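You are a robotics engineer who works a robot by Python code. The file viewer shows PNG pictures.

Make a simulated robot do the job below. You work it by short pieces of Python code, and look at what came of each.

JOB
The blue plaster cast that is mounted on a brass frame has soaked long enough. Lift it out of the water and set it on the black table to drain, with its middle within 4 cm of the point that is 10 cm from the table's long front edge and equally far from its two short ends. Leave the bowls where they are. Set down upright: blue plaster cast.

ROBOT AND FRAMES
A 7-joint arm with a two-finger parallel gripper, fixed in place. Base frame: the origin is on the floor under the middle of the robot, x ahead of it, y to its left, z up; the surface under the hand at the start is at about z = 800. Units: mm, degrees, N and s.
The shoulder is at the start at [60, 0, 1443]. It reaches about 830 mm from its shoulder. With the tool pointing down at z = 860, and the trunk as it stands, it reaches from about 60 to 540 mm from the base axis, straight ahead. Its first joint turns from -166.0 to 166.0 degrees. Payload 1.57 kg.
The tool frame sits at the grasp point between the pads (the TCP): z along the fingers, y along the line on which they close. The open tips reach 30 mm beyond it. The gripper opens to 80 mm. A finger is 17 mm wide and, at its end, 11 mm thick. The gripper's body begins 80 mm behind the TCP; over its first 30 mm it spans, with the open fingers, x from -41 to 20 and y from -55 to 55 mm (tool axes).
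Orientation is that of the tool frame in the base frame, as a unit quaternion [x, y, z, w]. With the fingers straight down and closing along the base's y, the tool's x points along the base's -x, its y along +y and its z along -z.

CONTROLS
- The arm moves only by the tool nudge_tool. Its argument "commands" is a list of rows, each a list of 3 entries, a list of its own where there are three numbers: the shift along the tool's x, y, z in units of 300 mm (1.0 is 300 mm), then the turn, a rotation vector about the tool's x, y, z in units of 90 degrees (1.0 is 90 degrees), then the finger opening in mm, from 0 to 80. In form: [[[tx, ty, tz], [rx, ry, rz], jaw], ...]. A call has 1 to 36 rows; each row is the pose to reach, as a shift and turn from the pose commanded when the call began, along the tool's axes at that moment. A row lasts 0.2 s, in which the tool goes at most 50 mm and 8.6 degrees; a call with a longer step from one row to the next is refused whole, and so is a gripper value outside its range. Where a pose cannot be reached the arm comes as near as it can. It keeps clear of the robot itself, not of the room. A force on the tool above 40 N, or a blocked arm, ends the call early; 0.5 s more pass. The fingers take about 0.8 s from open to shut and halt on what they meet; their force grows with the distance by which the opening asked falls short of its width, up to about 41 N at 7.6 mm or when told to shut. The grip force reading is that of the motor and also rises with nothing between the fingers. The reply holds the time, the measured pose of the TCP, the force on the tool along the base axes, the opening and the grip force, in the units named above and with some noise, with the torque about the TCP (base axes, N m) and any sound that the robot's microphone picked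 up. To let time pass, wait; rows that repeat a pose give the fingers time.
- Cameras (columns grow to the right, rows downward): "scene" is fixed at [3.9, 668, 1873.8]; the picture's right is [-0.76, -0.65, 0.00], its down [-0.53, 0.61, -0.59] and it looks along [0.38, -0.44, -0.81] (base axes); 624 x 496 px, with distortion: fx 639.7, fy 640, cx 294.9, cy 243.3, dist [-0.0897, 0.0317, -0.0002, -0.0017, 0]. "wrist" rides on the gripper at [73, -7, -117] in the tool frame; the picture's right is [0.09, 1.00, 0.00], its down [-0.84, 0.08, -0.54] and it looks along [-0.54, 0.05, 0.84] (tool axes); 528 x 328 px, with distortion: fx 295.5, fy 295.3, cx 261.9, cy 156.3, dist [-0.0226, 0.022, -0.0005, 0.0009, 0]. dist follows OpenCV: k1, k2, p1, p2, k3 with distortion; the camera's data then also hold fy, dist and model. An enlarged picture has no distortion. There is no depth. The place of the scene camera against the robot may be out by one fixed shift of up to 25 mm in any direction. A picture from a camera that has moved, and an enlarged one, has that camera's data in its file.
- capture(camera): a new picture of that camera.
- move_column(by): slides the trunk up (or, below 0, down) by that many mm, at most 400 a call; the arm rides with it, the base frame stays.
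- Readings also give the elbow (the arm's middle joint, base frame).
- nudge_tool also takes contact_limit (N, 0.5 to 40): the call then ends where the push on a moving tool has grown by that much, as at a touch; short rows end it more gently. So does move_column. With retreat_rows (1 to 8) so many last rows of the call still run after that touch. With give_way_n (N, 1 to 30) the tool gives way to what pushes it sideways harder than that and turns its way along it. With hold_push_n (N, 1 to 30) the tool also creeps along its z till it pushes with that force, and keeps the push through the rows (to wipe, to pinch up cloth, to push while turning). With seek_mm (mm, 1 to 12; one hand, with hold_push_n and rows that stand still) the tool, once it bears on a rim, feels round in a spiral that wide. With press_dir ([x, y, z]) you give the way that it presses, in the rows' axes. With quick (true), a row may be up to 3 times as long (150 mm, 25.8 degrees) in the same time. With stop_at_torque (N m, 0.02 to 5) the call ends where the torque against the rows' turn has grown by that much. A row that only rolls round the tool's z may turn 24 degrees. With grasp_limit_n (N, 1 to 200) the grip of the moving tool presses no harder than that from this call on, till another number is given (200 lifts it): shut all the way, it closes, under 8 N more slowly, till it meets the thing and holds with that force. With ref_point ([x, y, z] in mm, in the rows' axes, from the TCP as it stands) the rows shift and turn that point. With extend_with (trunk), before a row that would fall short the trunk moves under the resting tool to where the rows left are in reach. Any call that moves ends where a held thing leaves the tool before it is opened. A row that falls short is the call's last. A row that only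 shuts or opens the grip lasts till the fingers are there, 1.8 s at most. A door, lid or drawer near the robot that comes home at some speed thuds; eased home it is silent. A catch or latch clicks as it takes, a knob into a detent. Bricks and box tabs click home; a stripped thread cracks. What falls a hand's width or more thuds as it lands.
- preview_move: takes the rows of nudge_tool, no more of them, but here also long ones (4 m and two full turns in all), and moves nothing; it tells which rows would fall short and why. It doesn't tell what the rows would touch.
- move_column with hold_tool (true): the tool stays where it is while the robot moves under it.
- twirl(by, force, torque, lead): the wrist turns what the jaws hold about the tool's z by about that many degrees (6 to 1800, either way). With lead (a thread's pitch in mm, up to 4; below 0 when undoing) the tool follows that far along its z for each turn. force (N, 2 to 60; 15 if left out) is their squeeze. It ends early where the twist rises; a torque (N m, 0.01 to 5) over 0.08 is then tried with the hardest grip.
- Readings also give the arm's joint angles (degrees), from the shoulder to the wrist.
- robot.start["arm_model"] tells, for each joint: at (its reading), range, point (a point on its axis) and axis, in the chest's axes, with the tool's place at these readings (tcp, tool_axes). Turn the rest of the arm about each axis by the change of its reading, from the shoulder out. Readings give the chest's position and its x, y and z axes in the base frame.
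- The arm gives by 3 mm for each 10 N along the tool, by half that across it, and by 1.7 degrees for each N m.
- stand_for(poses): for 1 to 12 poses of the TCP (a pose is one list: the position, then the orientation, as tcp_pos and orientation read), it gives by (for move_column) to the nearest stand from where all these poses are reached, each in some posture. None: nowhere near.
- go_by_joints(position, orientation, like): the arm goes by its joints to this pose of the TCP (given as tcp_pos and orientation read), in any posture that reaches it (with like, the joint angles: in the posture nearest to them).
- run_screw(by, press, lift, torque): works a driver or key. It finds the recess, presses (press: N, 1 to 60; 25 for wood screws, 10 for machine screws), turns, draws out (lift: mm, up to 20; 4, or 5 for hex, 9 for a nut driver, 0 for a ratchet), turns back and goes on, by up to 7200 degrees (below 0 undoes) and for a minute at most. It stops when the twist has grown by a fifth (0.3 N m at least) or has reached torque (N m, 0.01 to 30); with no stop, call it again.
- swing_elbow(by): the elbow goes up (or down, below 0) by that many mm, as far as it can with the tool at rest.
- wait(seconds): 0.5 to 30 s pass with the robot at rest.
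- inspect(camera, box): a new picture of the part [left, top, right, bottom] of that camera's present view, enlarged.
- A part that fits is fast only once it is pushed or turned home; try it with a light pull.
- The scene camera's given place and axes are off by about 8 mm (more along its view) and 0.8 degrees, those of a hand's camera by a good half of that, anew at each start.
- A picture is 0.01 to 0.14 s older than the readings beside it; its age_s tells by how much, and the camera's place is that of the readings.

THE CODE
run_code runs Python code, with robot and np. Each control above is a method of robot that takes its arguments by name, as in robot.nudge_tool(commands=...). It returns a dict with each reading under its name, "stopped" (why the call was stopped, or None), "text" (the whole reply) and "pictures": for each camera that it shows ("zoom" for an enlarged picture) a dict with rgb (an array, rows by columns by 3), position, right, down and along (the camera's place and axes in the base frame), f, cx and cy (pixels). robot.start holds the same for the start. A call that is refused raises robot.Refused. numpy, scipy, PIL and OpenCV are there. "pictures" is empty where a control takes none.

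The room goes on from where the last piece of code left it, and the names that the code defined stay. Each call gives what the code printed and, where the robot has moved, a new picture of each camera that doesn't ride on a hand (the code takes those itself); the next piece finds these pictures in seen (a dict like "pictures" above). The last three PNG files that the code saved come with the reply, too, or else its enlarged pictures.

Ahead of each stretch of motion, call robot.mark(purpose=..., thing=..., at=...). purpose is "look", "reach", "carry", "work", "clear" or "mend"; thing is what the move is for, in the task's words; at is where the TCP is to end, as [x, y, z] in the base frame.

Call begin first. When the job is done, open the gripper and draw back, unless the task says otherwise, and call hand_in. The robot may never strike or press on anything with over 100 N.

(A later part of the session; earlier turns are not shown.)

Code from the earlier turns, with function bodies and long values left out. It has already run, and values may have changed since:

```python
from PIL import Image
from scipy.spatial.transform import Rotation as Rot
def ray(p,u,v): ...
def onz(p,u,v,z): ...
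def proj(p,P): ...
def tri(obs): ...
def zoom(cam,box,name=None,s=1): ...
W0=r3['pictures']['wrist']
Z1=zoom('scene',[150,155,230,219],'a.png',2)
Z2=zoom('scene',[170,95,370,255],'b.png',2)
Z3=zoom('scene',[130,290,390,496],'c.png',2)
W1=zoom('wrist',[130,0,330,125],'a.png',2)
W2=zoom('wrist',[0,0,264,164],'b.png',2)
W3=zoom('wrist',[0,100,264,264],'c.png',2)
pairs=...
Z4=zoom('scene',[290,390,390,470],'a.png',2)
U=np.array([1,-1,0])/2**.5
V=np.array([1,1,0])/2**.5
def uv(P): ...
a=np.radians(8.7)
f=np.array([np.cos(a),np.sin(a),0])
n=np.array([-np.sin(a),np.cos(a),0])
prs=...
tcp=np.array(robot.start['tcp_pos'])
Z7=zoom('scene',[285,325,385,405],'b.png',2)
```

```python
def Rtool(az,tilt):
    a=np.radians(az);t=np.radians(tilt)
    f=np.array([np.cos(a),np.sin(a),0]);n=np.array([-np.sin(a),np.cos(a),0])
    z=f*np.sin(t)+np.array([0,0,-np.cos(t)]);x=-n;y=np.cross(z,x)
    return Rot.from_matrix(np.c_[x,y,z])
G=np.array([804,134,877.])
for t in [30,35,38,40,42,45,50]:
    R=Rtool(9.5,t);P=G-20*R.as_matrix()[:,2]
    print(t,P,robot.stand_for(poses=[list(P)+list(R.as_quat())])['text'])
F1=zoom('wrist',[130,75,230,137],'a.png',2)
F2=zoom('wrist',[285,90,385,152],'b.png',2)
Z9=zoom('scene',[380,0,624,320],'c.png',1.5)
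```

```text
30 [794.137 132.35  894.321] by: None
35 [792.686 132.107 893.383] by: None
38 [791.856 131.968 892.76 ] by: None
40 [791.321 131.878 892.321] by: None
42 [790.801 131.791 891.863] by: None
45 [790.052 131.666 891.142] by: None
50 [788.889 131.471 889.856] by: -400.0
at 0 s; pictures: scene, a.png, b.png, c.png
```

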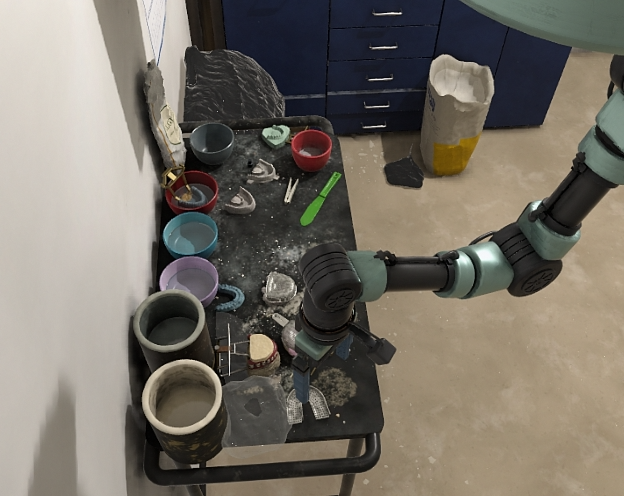

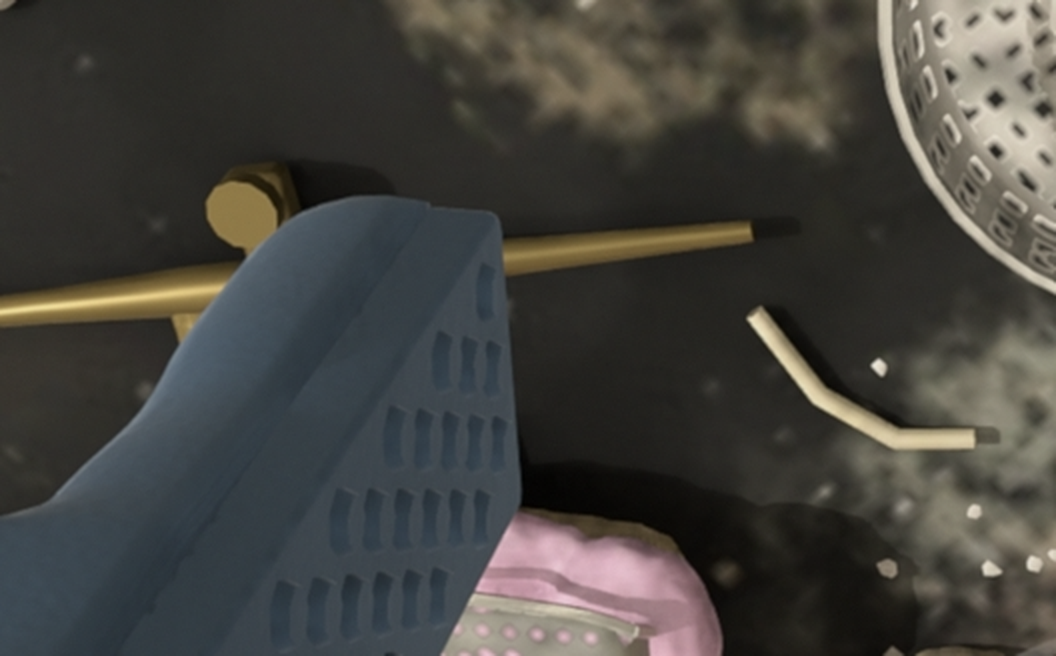

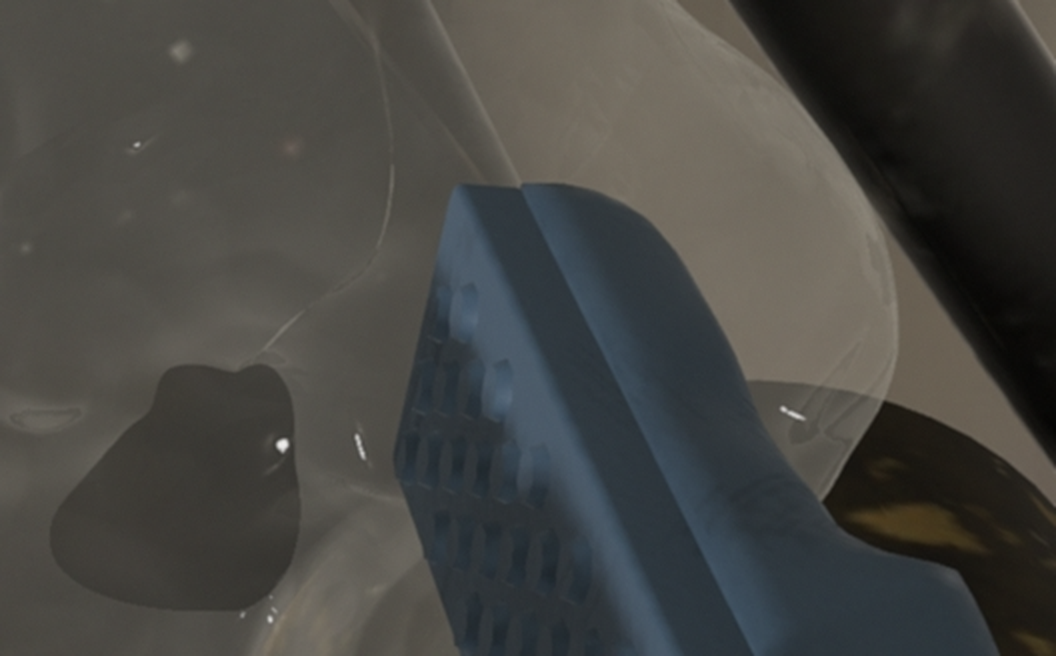

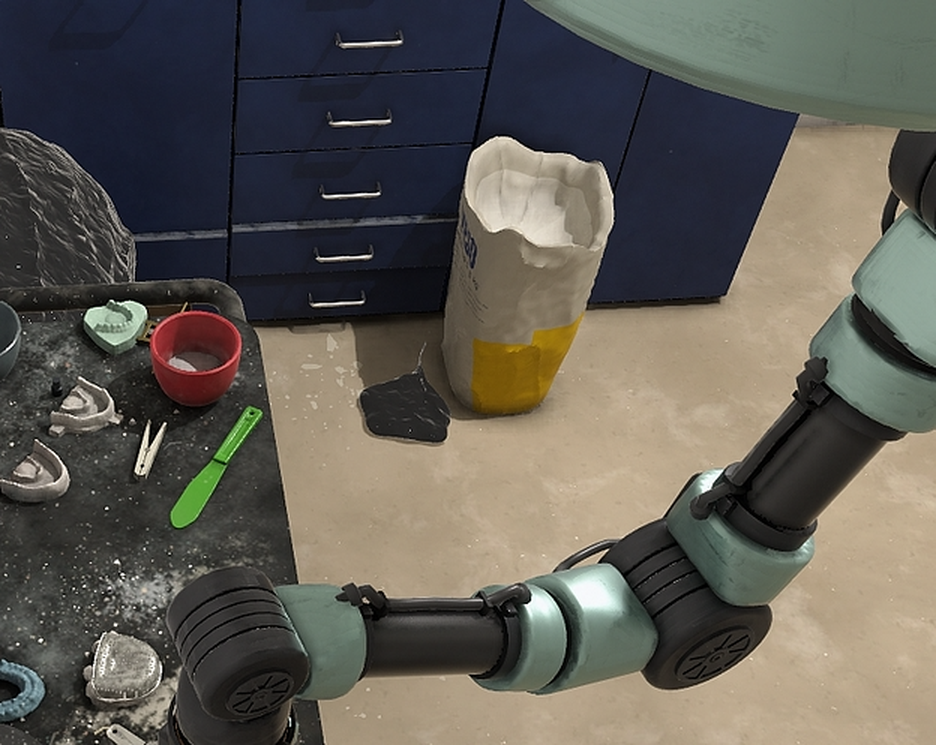

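```python
from scipy.optimize import least_squares
AM=robot.start['arm_model']
q0=np.array(AM['at']);PT=np.array(AM['point']);AX=np.array(AM['axis']);RG=np.array(AM['range'])
def fk(q):
    R=np.eye(3);t=np.zeros(3);pts=[]
    for i in range(7):
        pts.append(R@PT[i]+t)
        Ri=Rot.from_rotvec(AX[i]/np.linalg.norm(AX[i])*np.radians(q[i]-q0[i])).as_matrix()
        t=R@(PT[i]-Ri@PT[i])+t;R=R@Ri
    return R@np.array(AM['tcp'])+t,R@np.array(AM['tool_axes']).T,np.array(pts)
def ik(P,R,cz,qi):
    def res(q):
        p,M,_=fk(q)
        return np.r_[p+[0,0,cz]-P,300*Rot.from_matrix(M@R.as_matrix().T).as_rotvec(),0.01*q[2]]
    s=least_squares(res,qi,bounds=(RG[:,0],RG[:,1]))
    return s.x,np.linalg.norm(s.fun[:6])
for t in [38,40,42,45,48,50]:
    R=Rtool(9.5,t);P=G-20*R.as_matrix()[:,2]
    for cz in [1045,1100]:
        q,e=ik(P,R,cz,[-10,60,0,50,0,-60,-90]);print(t,cz,q.round(1),round(e,1),np.linalg.norm(fk(q)[2][5]-PT[1]).round(1))
R0=Rot.from_quat(robot.start['orientation'])
def totool(p,tcp,R):
    q=dict(p);M=R.as_matrix().T
    q['position']=M@(p['position']-tcp)
    for k in ['right','down','along']: q[k]=M@p[k]
    return q
F1t=totool(F1,tcp,R0);F2t=totool(F2,tcp,R0)
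tipobs=[(F1t,499/2,211/2),(F1t,522/2,503/2),(F2t,455/2,184/2),(F2t,392/2,470/2)]
for o in tipobs: print(onz(*o,30))
print(onz(Z7,740/2,436/2,998.7),onz(Z7,632/2,355/2,998.7))
```

```text
38 1045 [-10.3  86.6  -0.6  11.5  -0.1 -59.9 -88.9] 2.3 603.0
38 1100 [-10.3  81.4  -0.5  11.5  -0.2 -54.7 -88.9] 2.5 603.0
40 1045 [-10.4  79.4  -0.   25.   -0.6 -64.4 -89. ] 0.0 598.8
40 1100 [-10.4  74.7  -0.   23.8  -0.7 -58.6 -89. ] 0.0 599.5
42 1045 [-10.4  74.7  -0.   33.2  -0.7 -66.  -89.1] 0.0 592.2
42 1100 [-10.4  70.1  -0.   32.   -0.7 -60.  -89. ] 0.0 593.5
45 1045 [-10.4  69.9  -0.   41.3  -0.7 -66.2 -89.1] 0.0 582.8
45 1100 [-10.4  65.3  -0.   39.7  -0.8 -60.  -89. ] 0.0 584.9
48 1045 [-10.4  66.   -0.   47.3  -0.8 -65.2 -89.1] 0.0 573.9
48 1100 [-10.4  61.5  -0.   45.3  -0.8 -58.8 -89. ] 0.0 577.0
50 1045 [-10.4  63.7  -0.   50.5  -0.8 -64.2 -89. ] 0.0 568.4
50 1100 [-10.4  59.2  -0.   48.4  -0.9 -57.6 -88.9] 0.0 572.1
[ 12.95  -46.031  30.   ]
[ -3.22 -45.85  30.  ]
[13.24  34.139 30.   ]
[-3.332 34.299 30.   ]
[220.014 303.362 998.7  ] [236.72  303.495 998.7  ]
at 0 s; pictures: none, as the robot has not moved
```

```python
cur={'P':tcp.copy(),'R':R0}
def rows_from(poses,jaws,P0=None,Rr=None):
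    P0=cur['P'] if P0 is None else P0;Rr=cur['R'] if Rr is None else Rr
    out=[]
    for (P,R),j in zip(poses,jaws):
        t=Rr.inv().apply(P-P0)/300;rv=(Rr.inv()*R).as_rotvec(degrees=True)/90
        out.append([[float(x) for x in t],[float(x) for x in rv],float(j)])
    return out
def ease(n):
    s=np.arange(1,n+1)/n;return (1-np.cos(np.pi*s))/2
def line(P1,R1,n):
    rv=(cur['R'].inv()*R1).as_rotvec()
    return [(cur['P']+(P1-cur['P'])*s,cur['R']*Rot.from_rotvec(rv*s)) for s in ease(n)]
def upd(r):
    cur['P']=np.array(r['tcp_pos']);cur['R']=Rot.from_quat(r['orientation']);cur['q']=np.array(r['joint angles']);cur['cz']=r['chest position'][2];print(r['text'])
G=np.array([809,140,877.]);Rg=Rtool(9.5,44)
Ppre=G-160*Rg.as_matrix()[:,2];print(Ppre)
path=line(Ppre,Rg,22);rows=rows_from(path,80+(48-80)*ease(22))
print(robot.preview_move(commands=rows)['text'])
q=q0.copy()
for P,R in path[::2]+path[-1:]:
    q,e=ik(P,R,1443.6,q);print(P.round(),q.round(),round(e,1),(P+R.apply([73,-7,-117])).round())
```

```text
[699.379 121.656 992.094]
every row is in reach
[ 250.  330. 1029.] [ -60.   13.   -0.  102.   -0. -114.   60.] 0.0 [ 176.  323. 1145.]
[ 268.  322. 1027.] [ -58.   13.   -0.  101.   -2. -114.   53.] 0.0 [ 192.  312. 1142.]
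[ 303.  306. 1024.] [ -55.   14.   -0.   99.   -6. -113.   41.] 0.0 [ 223.  291. 1136.]
[ 351.  283. 1020.] [ -50.   15.   -0.   96.  -12. -109.   25.] 0.0 [ 267.  261. 1127.]
[ 410.  256. 1016.] [ -45.   16.   -0.   93.  -17. -101.    6.] 0.0 [ 322.  223. 1117.]
[ 473.  226. 1010.] [-38.  17.  -0.  89. -19. -91. -13.] 0.0 [ 386.  181. 1107.]
[ 537.  197. 1005.] [-31.  18.  -0.  83. -19. -78. -31.] 0.0 [ 453.  139. 1098.]
[ 596.  170. 1001.] [-24.  22.  -0.  75. -17. -65. -49.] 0.0 [ 517.  101. 1090.]
[644. 147. 997.] [-18.  27.  -0.  66. -12. -54. -65.] 0.0 [ 572.   70. 1086.]
[679. 131. 994.] [-14.  32.  -0.  56.  -6. -45. -78.] 0.0 [ 612.   49. 1083.]
[697. 123. 992.] [-11.  35.  -0.  49.  -2. -40. -86.] 0.0 [ 634.   38. 1081.]
[699. 122. 992.] [-11.  36.  -0.  48.  -2. -40. -87.] 0.0 [ 636.   37. 1081.]
at 0 s; pictures: scene
```

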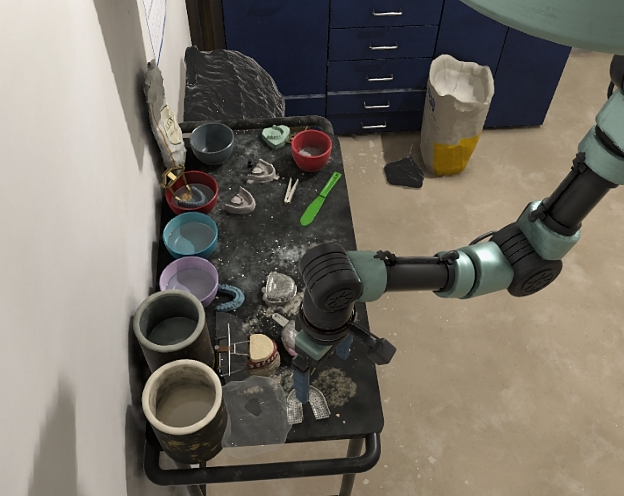

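```python
robot.mark(purpose='reach',thing='blue plaster cast on its brass frame',at=[float(x) for x in Ppre])
r=robot.nudge_tool(commands=rows);upd(r)
poseA=(cur['P'].copy(),cur['R'])
WA=robot.capture(camera='wrist')['pictures']['wrist']
Image.fromarray(WA['rgb']).resize((1056,656),Image.LANCZOS).save('a.png')
print(proj(WA,G))
```

```text
clock: 4.8
tcp_pos: [700.3, 121.3, 991.6]
orientation: [0.707, -0.599, 0.242, -0.286]
contact_force: [0.6, -0.1, 1.3]
ft_torque: [-0.02, -0.03, 0.01]
grip_width: 47.9
gripper_force: 0.2
joint angles: [-8.3, 36.0, -6.0, 47.7, -0.1, -39.7, -84.9]
elbow: [256.9, 31.0, 1218.8]
joints allow a turn about the tool's z of: [360.0, -180.0]
trunk travel left (down, up): [-818.0, 172.0]
chest position: [0.2, -0.4, 1443.6]
chest axes: [[1.0, 0.0, 0.0], [0.0, 1.0, -0.0001], [0.0, 0.0001, 1.0]]
[[262.1    60.846]]
at 5 s; pictures: scene, a.png
```

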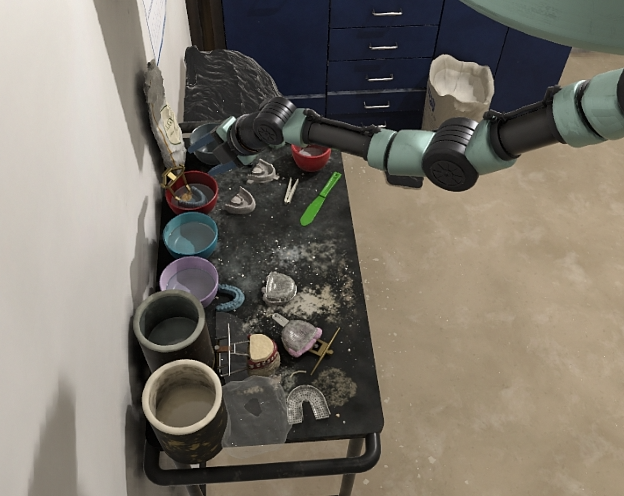

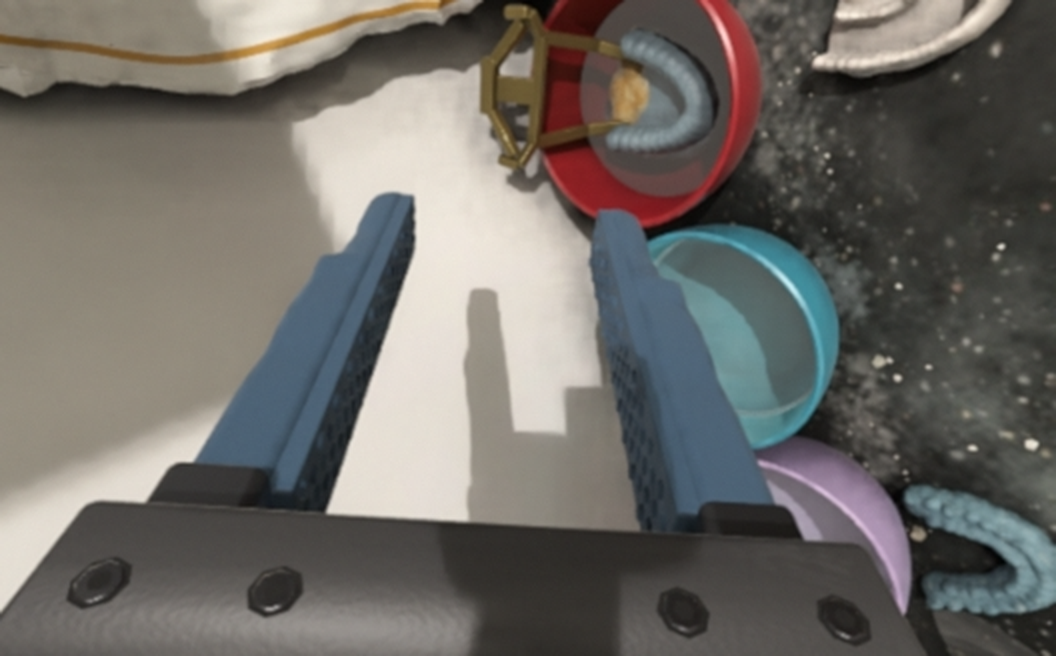

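```python
A1=zoom('wrist',[225,0,375,93],'a.png',2.5)
A2=zoom('wrist',[370,0,528,200],'b.png',2.5)
SA=zoom('scene',[195,150,305,280],'c.png',2)
```

```text
at 5 s; pictures: a.png, b.png, c.png
```

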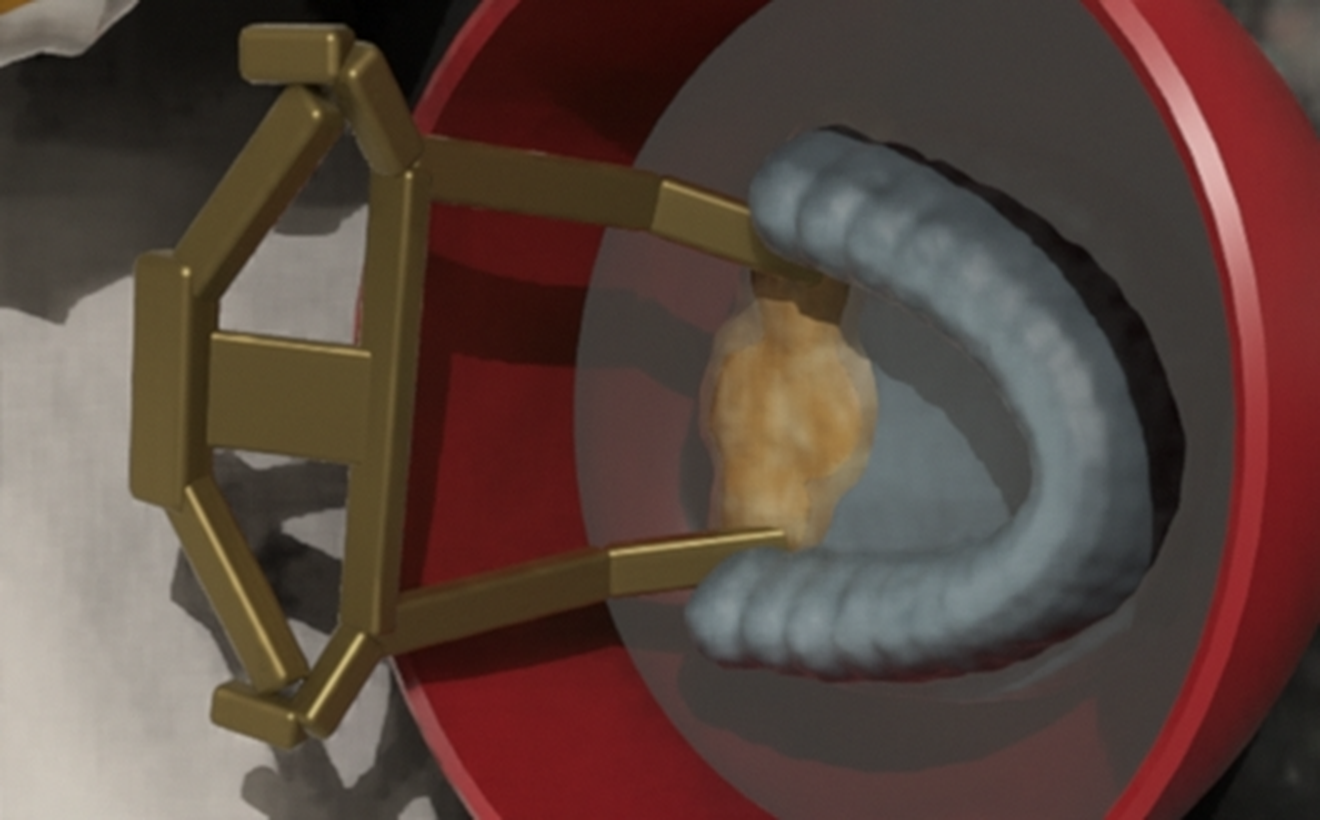

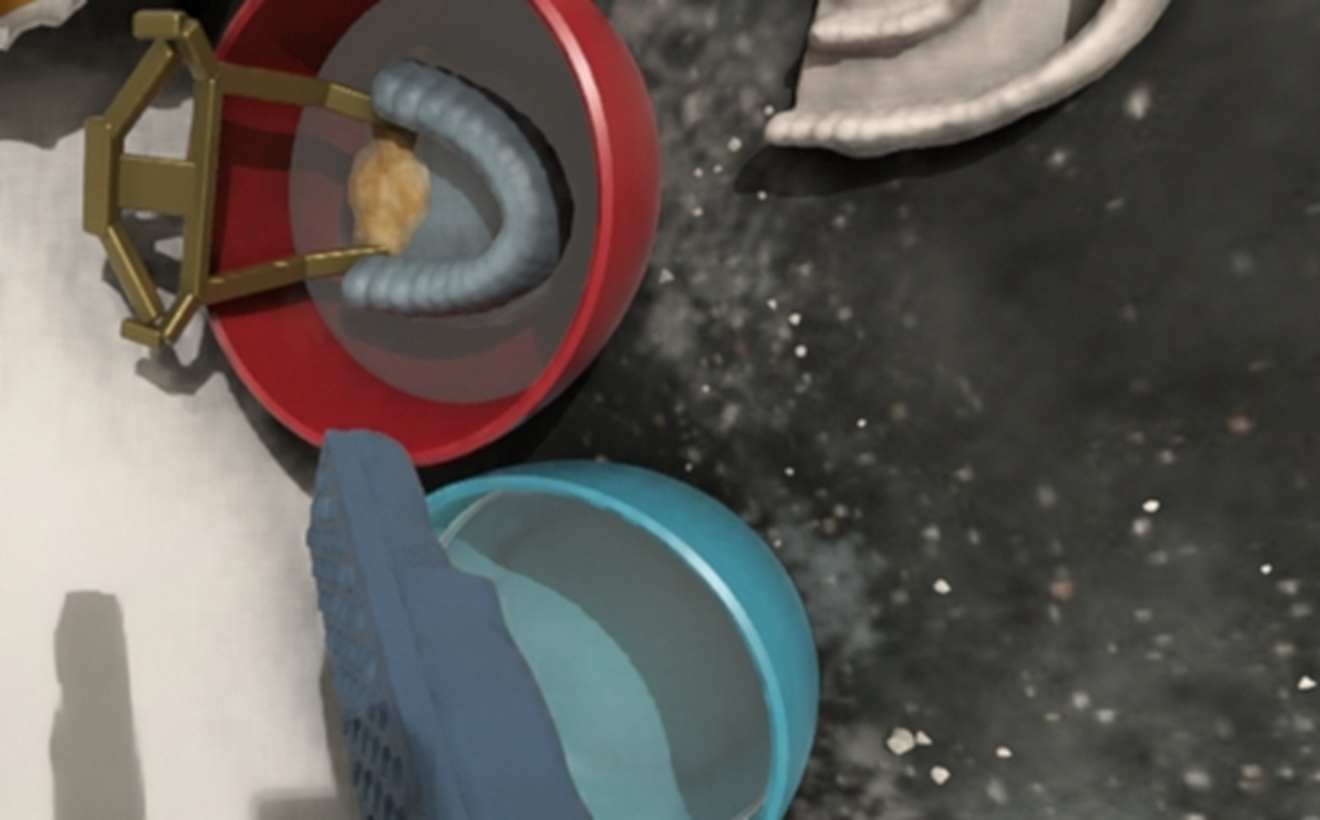

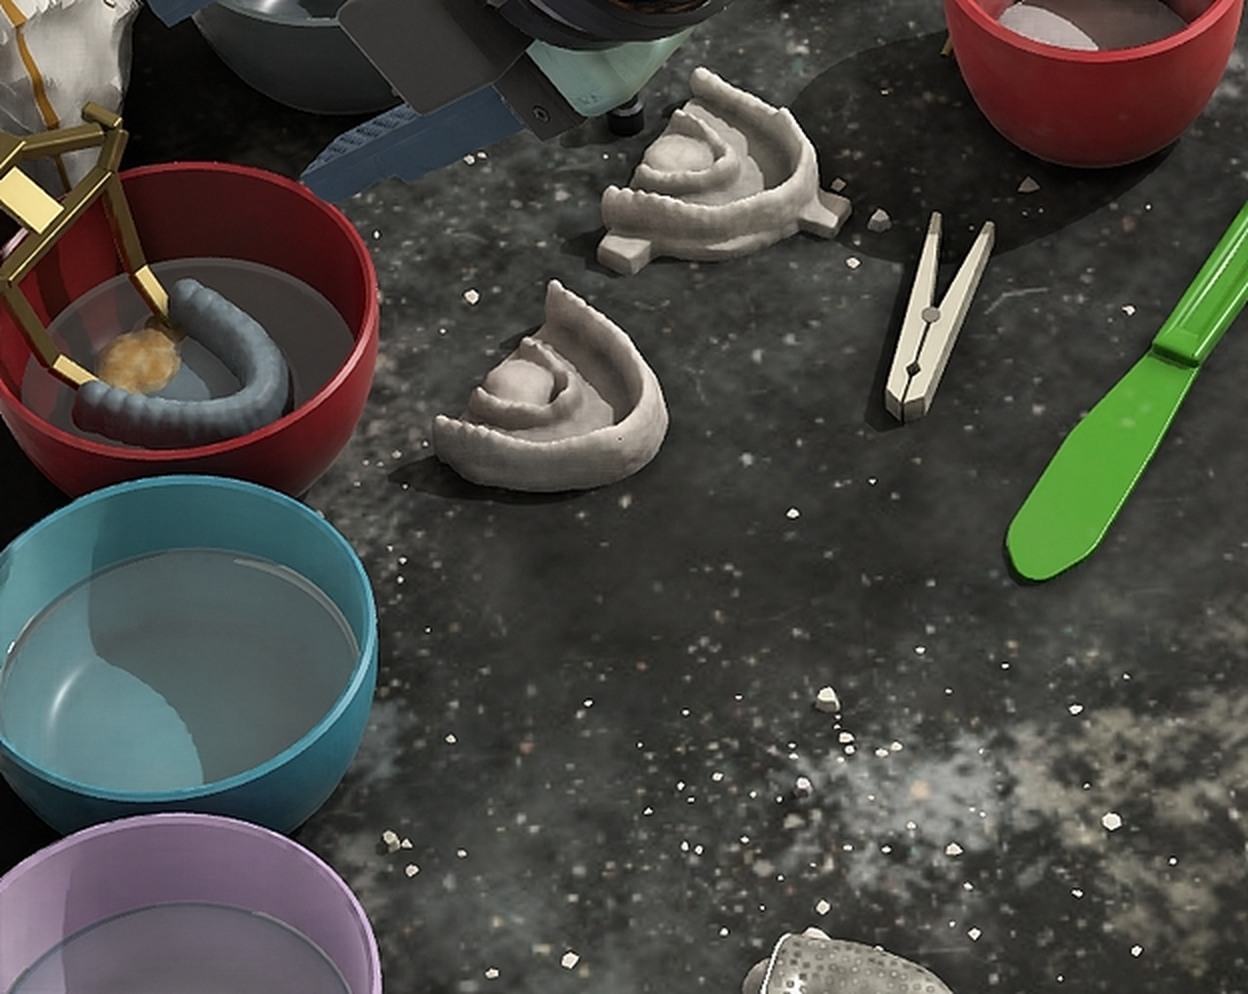

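```python
SB=zoom('scene',[190,125,265,185],'a.png',2)
F3=zoom('wrist',[180,75,330,168],'b.png',2.5)
A3=zoom('wrist',[215,0,315,90],'c.png',3)
```

```text
at 5 s; pictures: a.png, b.png, c.png
```

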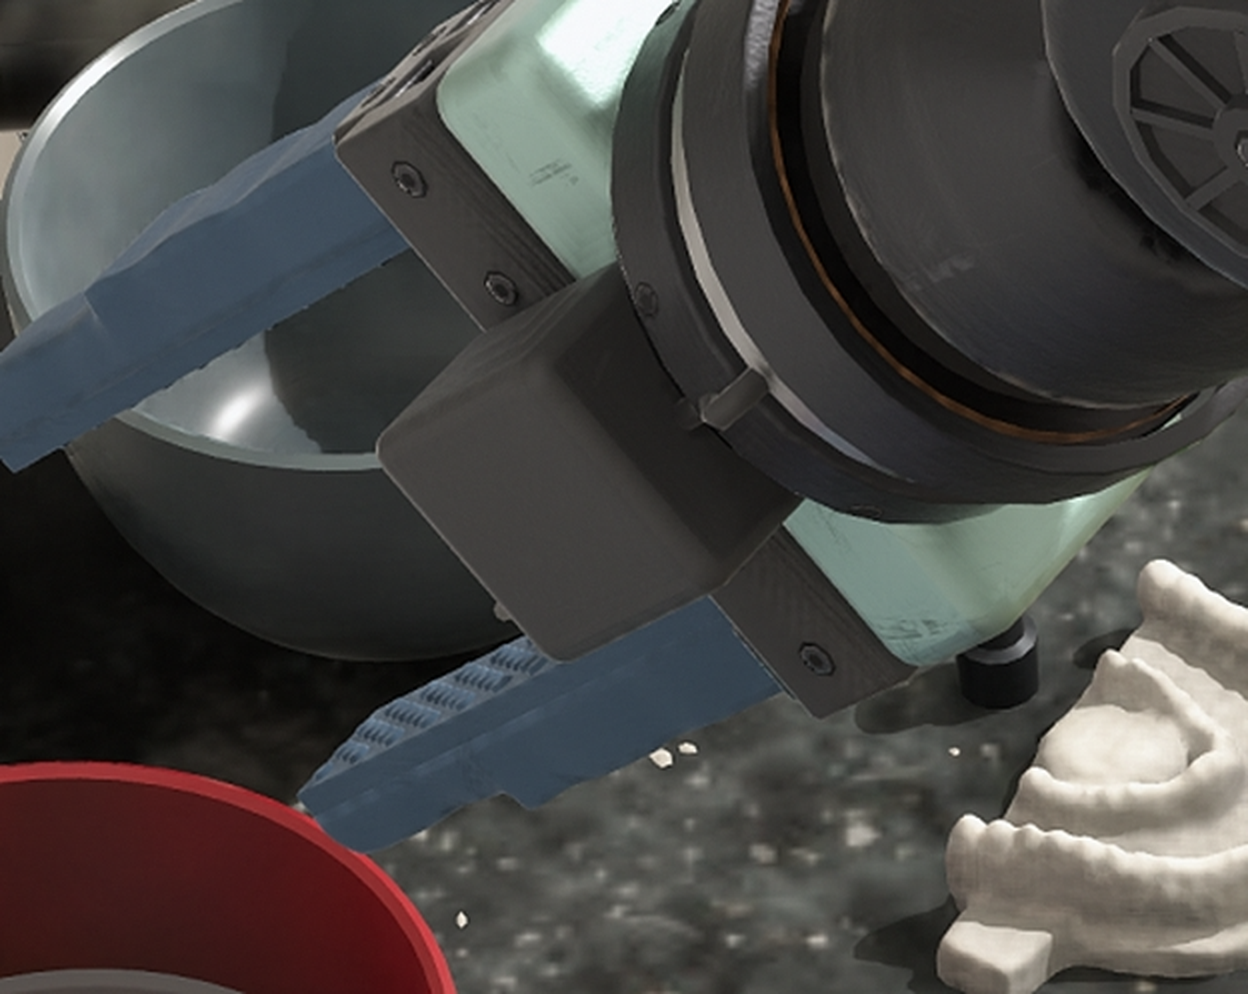

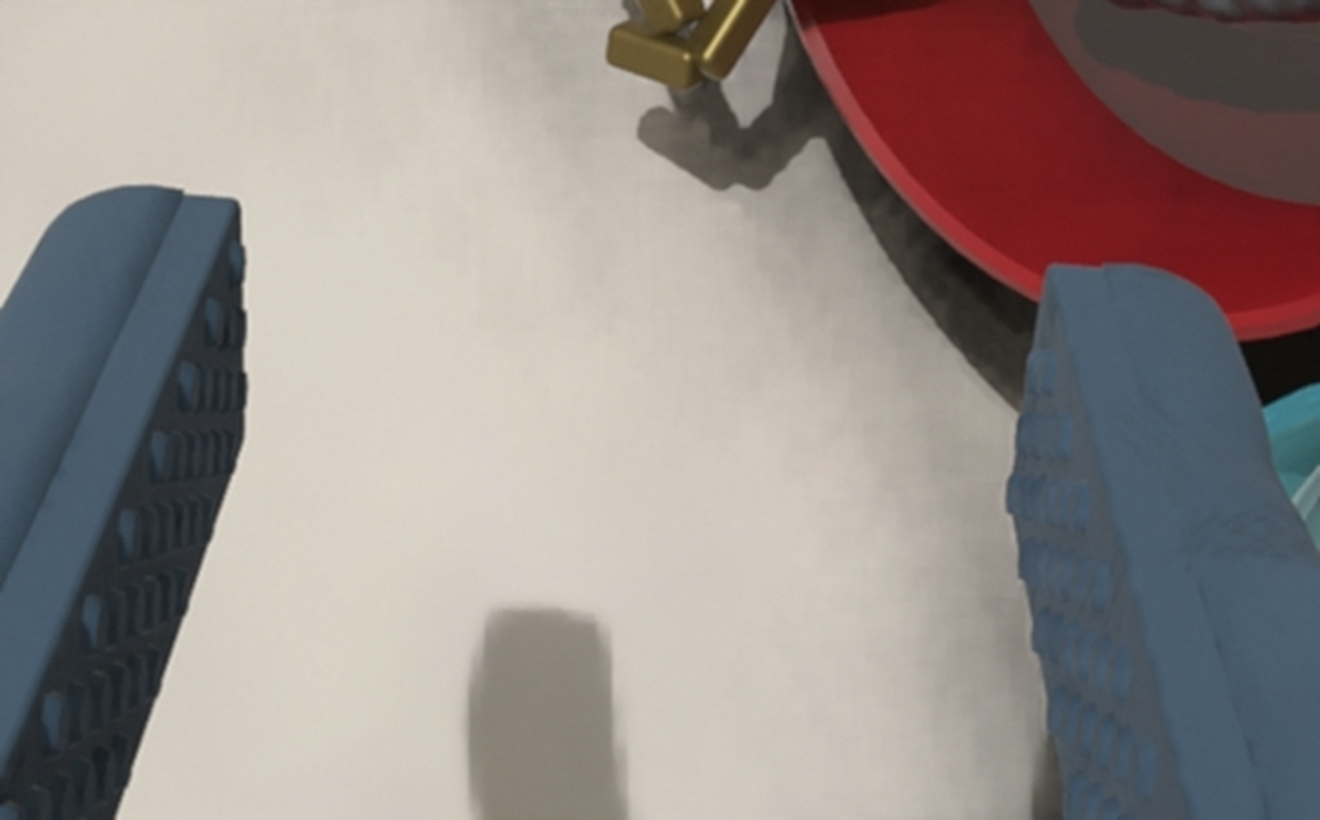

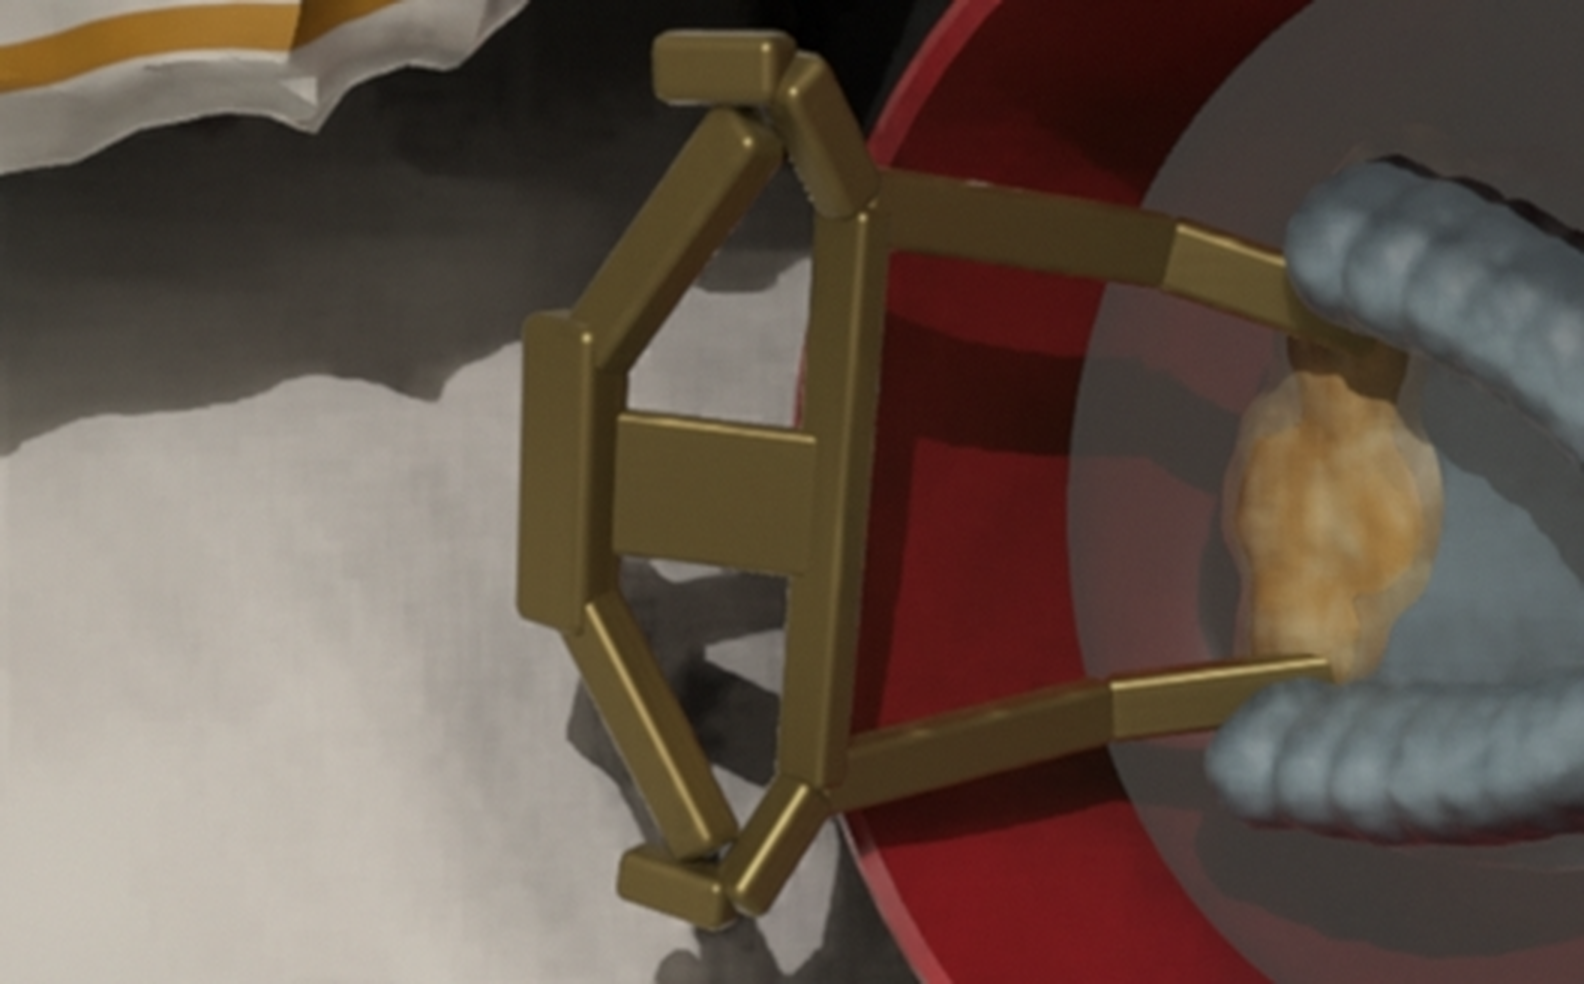

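```python
pose0=(tcp,R0)
for p in [W0,W1,W2,W3,F1,F2]: p['pose']=pose0
for p in [WA,A1,A2,A3,F3]: p['pose']=poseA
def corr(p,x):
    q=dict(p)
    if 'pose' in p:
        R=p['pose'][1];dR=Rot.from_rotvec(R.apply(np.radians(x[9:12])));q['position']=p['position']+R.apply(x[6:9])
    else:
        dR=Rot.from_rotvec(np.radians(x[3:6]));q['position']=p['position']+x[:3]
    for k in ['right','down','along']: q[k]=dR.apply(p[k])
    return q
def T(pose,v): return pose[0]+pose[1].apply(v)
def o(p,u,v,s): return (p,(u+.5)/s-.5,(v+.5)/s-.5)
known=[(o(F1,499,211,2),T(pose0,[8.3,-40,30])),(o(F1,522,503,2),T(pose0,[-8.3,-40,30])),(o(F2,455,184,2),T(pose0,[8.3,40,30])),(o(F2,392,470,2),T(pose0,[-8.3,40,30])),
 (o(F3,239,199,2.5),T(poseA,[8.3,-24,30])),(o(F3,1048,264,2.5),T(poseA,[8.3,24,30])),
 (o(Z7,740,436,2),T(pose0,[8.3,-40,30])),(o(Z7,632,355,2),T(pose0,[-8.3,-40,30])),
 (o(SB,297,797,2),T(poseA,[-8.3,24,30])),(o(SB,14,473,2),T(poseA,[-8.3,-24,30]))]
tab=[([o(SA,*a,2),o(A2,*b,2.5)],h) for a,b,h in [((391,840),(901,741),2),((411,871),(939,775),1),((462,853),(1003,752),1),((451,739),(941,586),1),((588,703),(1151,506),1),((640,745),(1266,569),.5),((648,811),(1306,683),1),((402,561),(795,318),.5),((400,580),(800,351),.5),((428,630),(862,423),.5),((527,747),(1061,589),0),((641,666),(1240,425),0)]]
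tab+=[([o(Z4,588,315,2),o(W1,498,135,2)],2.5),([o(Z4,667,400,2),o(W1,512,51,2)],2),([o(Z4,64,508,2),o(W1,810,346,2)],0),([o(Z7,534,644,2),o(W1,296,392,2)],0),([o(Z7,815,743,2),o(W1,218,201,2)],0),([o(Z7,876,426,2),o(W2,530,227,2)],0),([o(Z7,1087,510,2),o(W2,477,105,2)],0)]
free={'kneeR1':[o(Z1,585,463,2),o(A1,665,181,2.5)],'kneeR2':[o(Z1,565,479,2),o(A1,653,229,2.5)],'kneeL1':[o(Z1,413,644,2),o(A1,610,553,2.5)],'kneeL2':[o(Z1,397,667,2),o(A1,611,596,2.5)],'pinR':[o(Z1,497,160,2),o(A1,295,54,2.5)],'pinL':[o(Z1,200,476,2),o(A1,257,714,2.5)]}
def cobs(obs,x): return [(corr(p,x),u,v) for p,u,v in obs]
def rres(ob,X):
    oo,d=ray(*ob);w=X-oo;return w-d*(w@d)
def res(x):
    r=list(x[:3]/15)+list(x[3:6]/0.6)+list(x[6:9]/4)+list(x[9:12]/0.35)+[(x[12]-800)/5]
    for ob,X in known: r+=list(rres(cobs([ob],x)[0],X)/(0.3 if 'pose' in ob[0] else 0.8))
    for obs,h in tab:
        c=cobs(obs,x);X=np.mean([onz(*k,x[12]+h) for k in c],0)
        for k in c: r+=list(rres(k,X)/0.7)
    for obs in free.values():
        c=cobs(obs,x);X,_=tri(c)
        for k in c: r+=list(rres(k,X)/0.5)
    return np.array(r)
sol=least_squares(res,np.r_[np.zeros(12),800]);X=sol.x;print(X,sol.cost,np.abs(sol.fun).max())
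print(np.sqrt(np.diag(np.linalg.inv(sol.jac.T@sol.jac))))
more={'topR':[o(Z1,318,215,2),o(A3,568,340,3)],'topL':[o(Z1,215,315,2),o(A3,560,605,3)],'crossR':[o(Z1,510,275,2),o(A3,852,212,3)],'crossL':[o(Z1,303,495,2),o(A3,812,780,3)],'plateTR':[o(Z1,319,263,2),o(A3,622,417,3)],'plateBR':[o(Z1,417,346,2),o(A3,812,438,3)],'plateTL':[o(Z1,271,317,2),o(A3,615,550,3)],'plateBL':[o(Z1,368,398,2),o(A3,803,572,3)],'archR':[o(Z1,665,512,2),o(A1,785,200,2.5)],'archL':[o(Z1,474,718,2),o(A1,718,615,2.5)],'front':[o(Z1,825,712,2),o(A1,1065,500,2.5)],'wax':[o(Z1,568,650,2),o(A1,785,420,2.5)]}
PTS={}
for k,obs in {**free,**more}.items():
    P,e=tri(cobs(obs,X));PTS[k]=P;print(k,P.round(1),np.round(e[0],1),uv(P).round(1))
def circ(pts):
    A=np.c_[2*pts[:,:2],np.ones(len(pts))];s=np.linalg.lstsq(A,(pts[:,:2]**2).sum(1),rcond=None)[0]
    return s[:2],np.sqrt(s[2]+s[0]**2+s[1]**2)
for z in [855,860,865,870]:
    print(z,circ(np.array([onz(corr(Z1,X),u/2,v/2,z) for u,v in [(238,570),(1057,520),(690,252),(600,855),(330,770),(950,740),(940,325)]])),circ(np.array([onz(corr(A2,X),u/2.5,v/2.5,z) for u,v in [(245,0),(210,320),(300,440),(430,466),(550,400),(610,200),(565,10)]])))
zt=X[12]
print('back edge',uv(onz(corr(Z1,X),85,495,zt)),uv(onz(corr(Z1,X),72,495,zt)))
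print('wall/table in wrist',[uv(onz(corr(F3,X),u/2.5,v/2.5,zt)) for u,v in [(830,150),(900,270),(1015,410)]])
print('front',[uv(onz(corr(Z3,X),u/2,v/2,zt)) for u,v in [(1216,625),(1127,60)]],[uv(onz(corr(Z2,X),u/2,v/2,zt)) for u,v in [(1162,965),(1055,295)]])
print('near end',[uv(onz(corr(Z4,X),u/2,v/2,zt)) for u,v in [(1000,531),(100,595)]])
print('far end',[uv(onz(corr(Z2,X),u/2,v/2,zt)) for u,v in [(410,251),(570,244),(90,268),(945,226)]])
```

```text
[  4.033  -6.636 -15.038  -0.628  -1.035   0.176  -4.394   5.2     0.496
  -0.234  -0.106   0.067 794.6  ] 23.980093601078885 2.746652525554557
[2.413 2.987 4.344 0.184 0.164 0.099 0.614 0.439 0.534 0.151 0.214 0.127
 0.877]
kneeR1 [805.5 110.3 828.1] 0.0 [491.6 647.6 828.1]
kneeR2 [804.4 114.9 829.4] 0.0 [487.5 650.  829.4]
kneeL1 [798.4 149.5 828.7] 0.0 [458.9 670.3 828.7]
kneeL2 [796.6 153.9 828.8] 0.1 [454.5 672.1 828.8]
pinR [822.7 102.4 871.1] 0.1 [509.4 654.1 871.1]
pinL [810.9 168.2 869.9] 0.1 [454.4 692.3 869.9]
topR [831.9 126.9 873.6] 0.0 [498.5 678.  873.6]
topL [828.4 148.7 873.1] 0.4 [480.6 691.  873.1]
crossR [813.5 110.8 861.7] 0.4 [496.9 653.6 861.7]
crossL [805.2 156.8 860.8] 0.1 [458.5 680.2 860.8]
plateTR [826.9 131.7 871. ] 0.2 [491.6 677.8 871. ]
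plateBR [812.5 128.7 862.3] 0.0 [483.5 665.5 862.3]
plateTL [824.8 142.6 870.7] 0.0 [482.4 684.  870.7]
plateBL [810.5 139.6 862.1] 0.0 [474.4 671.8 862.1]
archR [792.2 107.8 825.1] 0.2 [483.9 636.4 825.1]
archL [784.5 151.4 824.8] 0.3 [447.7 661.8 824.8]
front [746.5 120.9 828.8] 0.6 [442.4 613.4 828.8]
wax [788.6 130.8 817.9] 0.6 [465.1 650.1 817.9]
855 (array([766.49, 129.78]), np.float64(55.350633158841106)) (array([767.791, 123.56 ]), np.float64(54.13636291669468))
860 (array([762.712, 132.428]), np.float64(55.0749173041309)) (array([764.727, 121.696]), np.float64(52.91724723843141))
865 (array([758.933, 135.076]), np.float64(54.79920144941066)) (array([761.663, 119.832]), np.float64(51.69813156016897))
870 (array([755.155, 137.724]), np.float64(54.52348559470308)) (array([758.599, 117.968]), np.float64(50.47901588189991))
back edge [427.35  707.877 794.6  ] [427.625 711.501 794.6  ]
wall/table in wrist [array([443.092, 742.477, 794.6  ]), array([423.165, 737.247, 794.6  ]), array([398.685, 725.152, 794.6  ])]
front [array([-57.017, 296.355, 794.6  ]), array([184.693, 295.597, 794.6  ])] [array([311.582, 296.877, 794.6  ]), array([631.857, 296.676, 794.6  ])]
near end [array([-76.522, 321.727, 794.6  ]), array([-76.46 , 448.936, 794.6  ])]
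far end [array([675.266, 543.296, 794.6  ]), array([674.384, 481.221, 794.6  ]), array([675.353, 666.959, 794.6  ]), array([673.201, 335.08 , 794.6  ])]
at 5 s; pictures: none, as the robot has not moved
```

```python
G=(PTS['topR']+PTS['topL']+PTS['crossR']+PTS['crossL'])/4
Rg=Rtool(10.2,48);zg=Rg.as_matrix()[:,2]
P1=G-58*zg;print(G,P1)
print(ik(G-18*zg,Rg,1043.6,[-10,70,0,40,0,-60,-90]))
robot.mark(purpose='reach',thing='blue plaster cast on its brass frame',at=[float(x) for x in P1])
r=robot.move_column(by=-400,hold_tool=True);upd(r)
rows=rows_from(line(P1,Rg,9),48+(41-48)*ease(9))
pv=robot.preview_move(commands=rows)['text'];print(pv)
if r['stopped'] is None and 'every row' in pv:
    r=robot.nudge_tool(commands=rows);upd(r)
    poseB=(cur['P'].copy(),cur['R'])
    WB=robot.capture(camera='wrist')['pictures']['wrist'];WB['pose']=poseB
    Image.fromarray(WB['rgb']).resize((1056,656),Image.LANCZOS).save('a.png')
    B1=zoom('wrist',[170,20,410,170],'b.png',3);B1['pose']=poseB
    SC=zoom('scene',[150,140,240,212],'c.png',2)
```

```text
[819.758 135.804 867.286] [777.337 128.171 906.095]
(array([-10.118,  71.634,  -0.   ,  34.082,   0.071, -57.719, -90.098]), np.float64(8.584956419571157e-13))
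clock: 11.2
tcp_pos: [700.0, 121.8, 992.1]
orientation: [0.707, -0.599, 0.242, -0.286]
contact_force: [-0.5, 0.9, -0.3]
ft_torque: [-0.01, -0.01, -0.01]
grip_width: 47.9
gripper_force: 0.1
joint angles: [-9.3, 64.4, -2.9, 76.8, 1.1, -97.2, -87.3]
elbow: [341.6, 45.4, 939.1]
trunk travel left (down, up): [-418.0, 572.0]
chest position: [0.9, -0.3, 1043.9]
chest axes: [[1.0, 0.0, 0.0], [0.0, 1.0, 0.0], [0.0, 0.0, 1.0]]
every row is in reach
clock: 13.3
tcp_pos: [777.8, 127.6, 907.0]
orientation: [0.703, -0.585, 0.26, -0.311]
contact_force: [1.1, 0.0, 0.3]
ft_torque: [0.0, 0.03, 0.03]
grip_width: 42.0
gripper_force: 0.0
joint angles: [-8.6, 64.5, -3.2, 54.1, 2.3, -70.6, -89.0]
elbow: [341.9, 44.2, 942.4]
joints allow a turn about the tool's z of: [290.0, -100.0]
trunk travel left (down, up): [-418.0, 572.0]
chest position: [1.0, -0.3, 1044.0]
chest axes: [[1.0, 0.0, -0.0001], [0.0, 1.0, 0.0], [0.0001, 0.0, 1.0]]
at 13 s; pictures: scene, a.png, b.png, c.png
```

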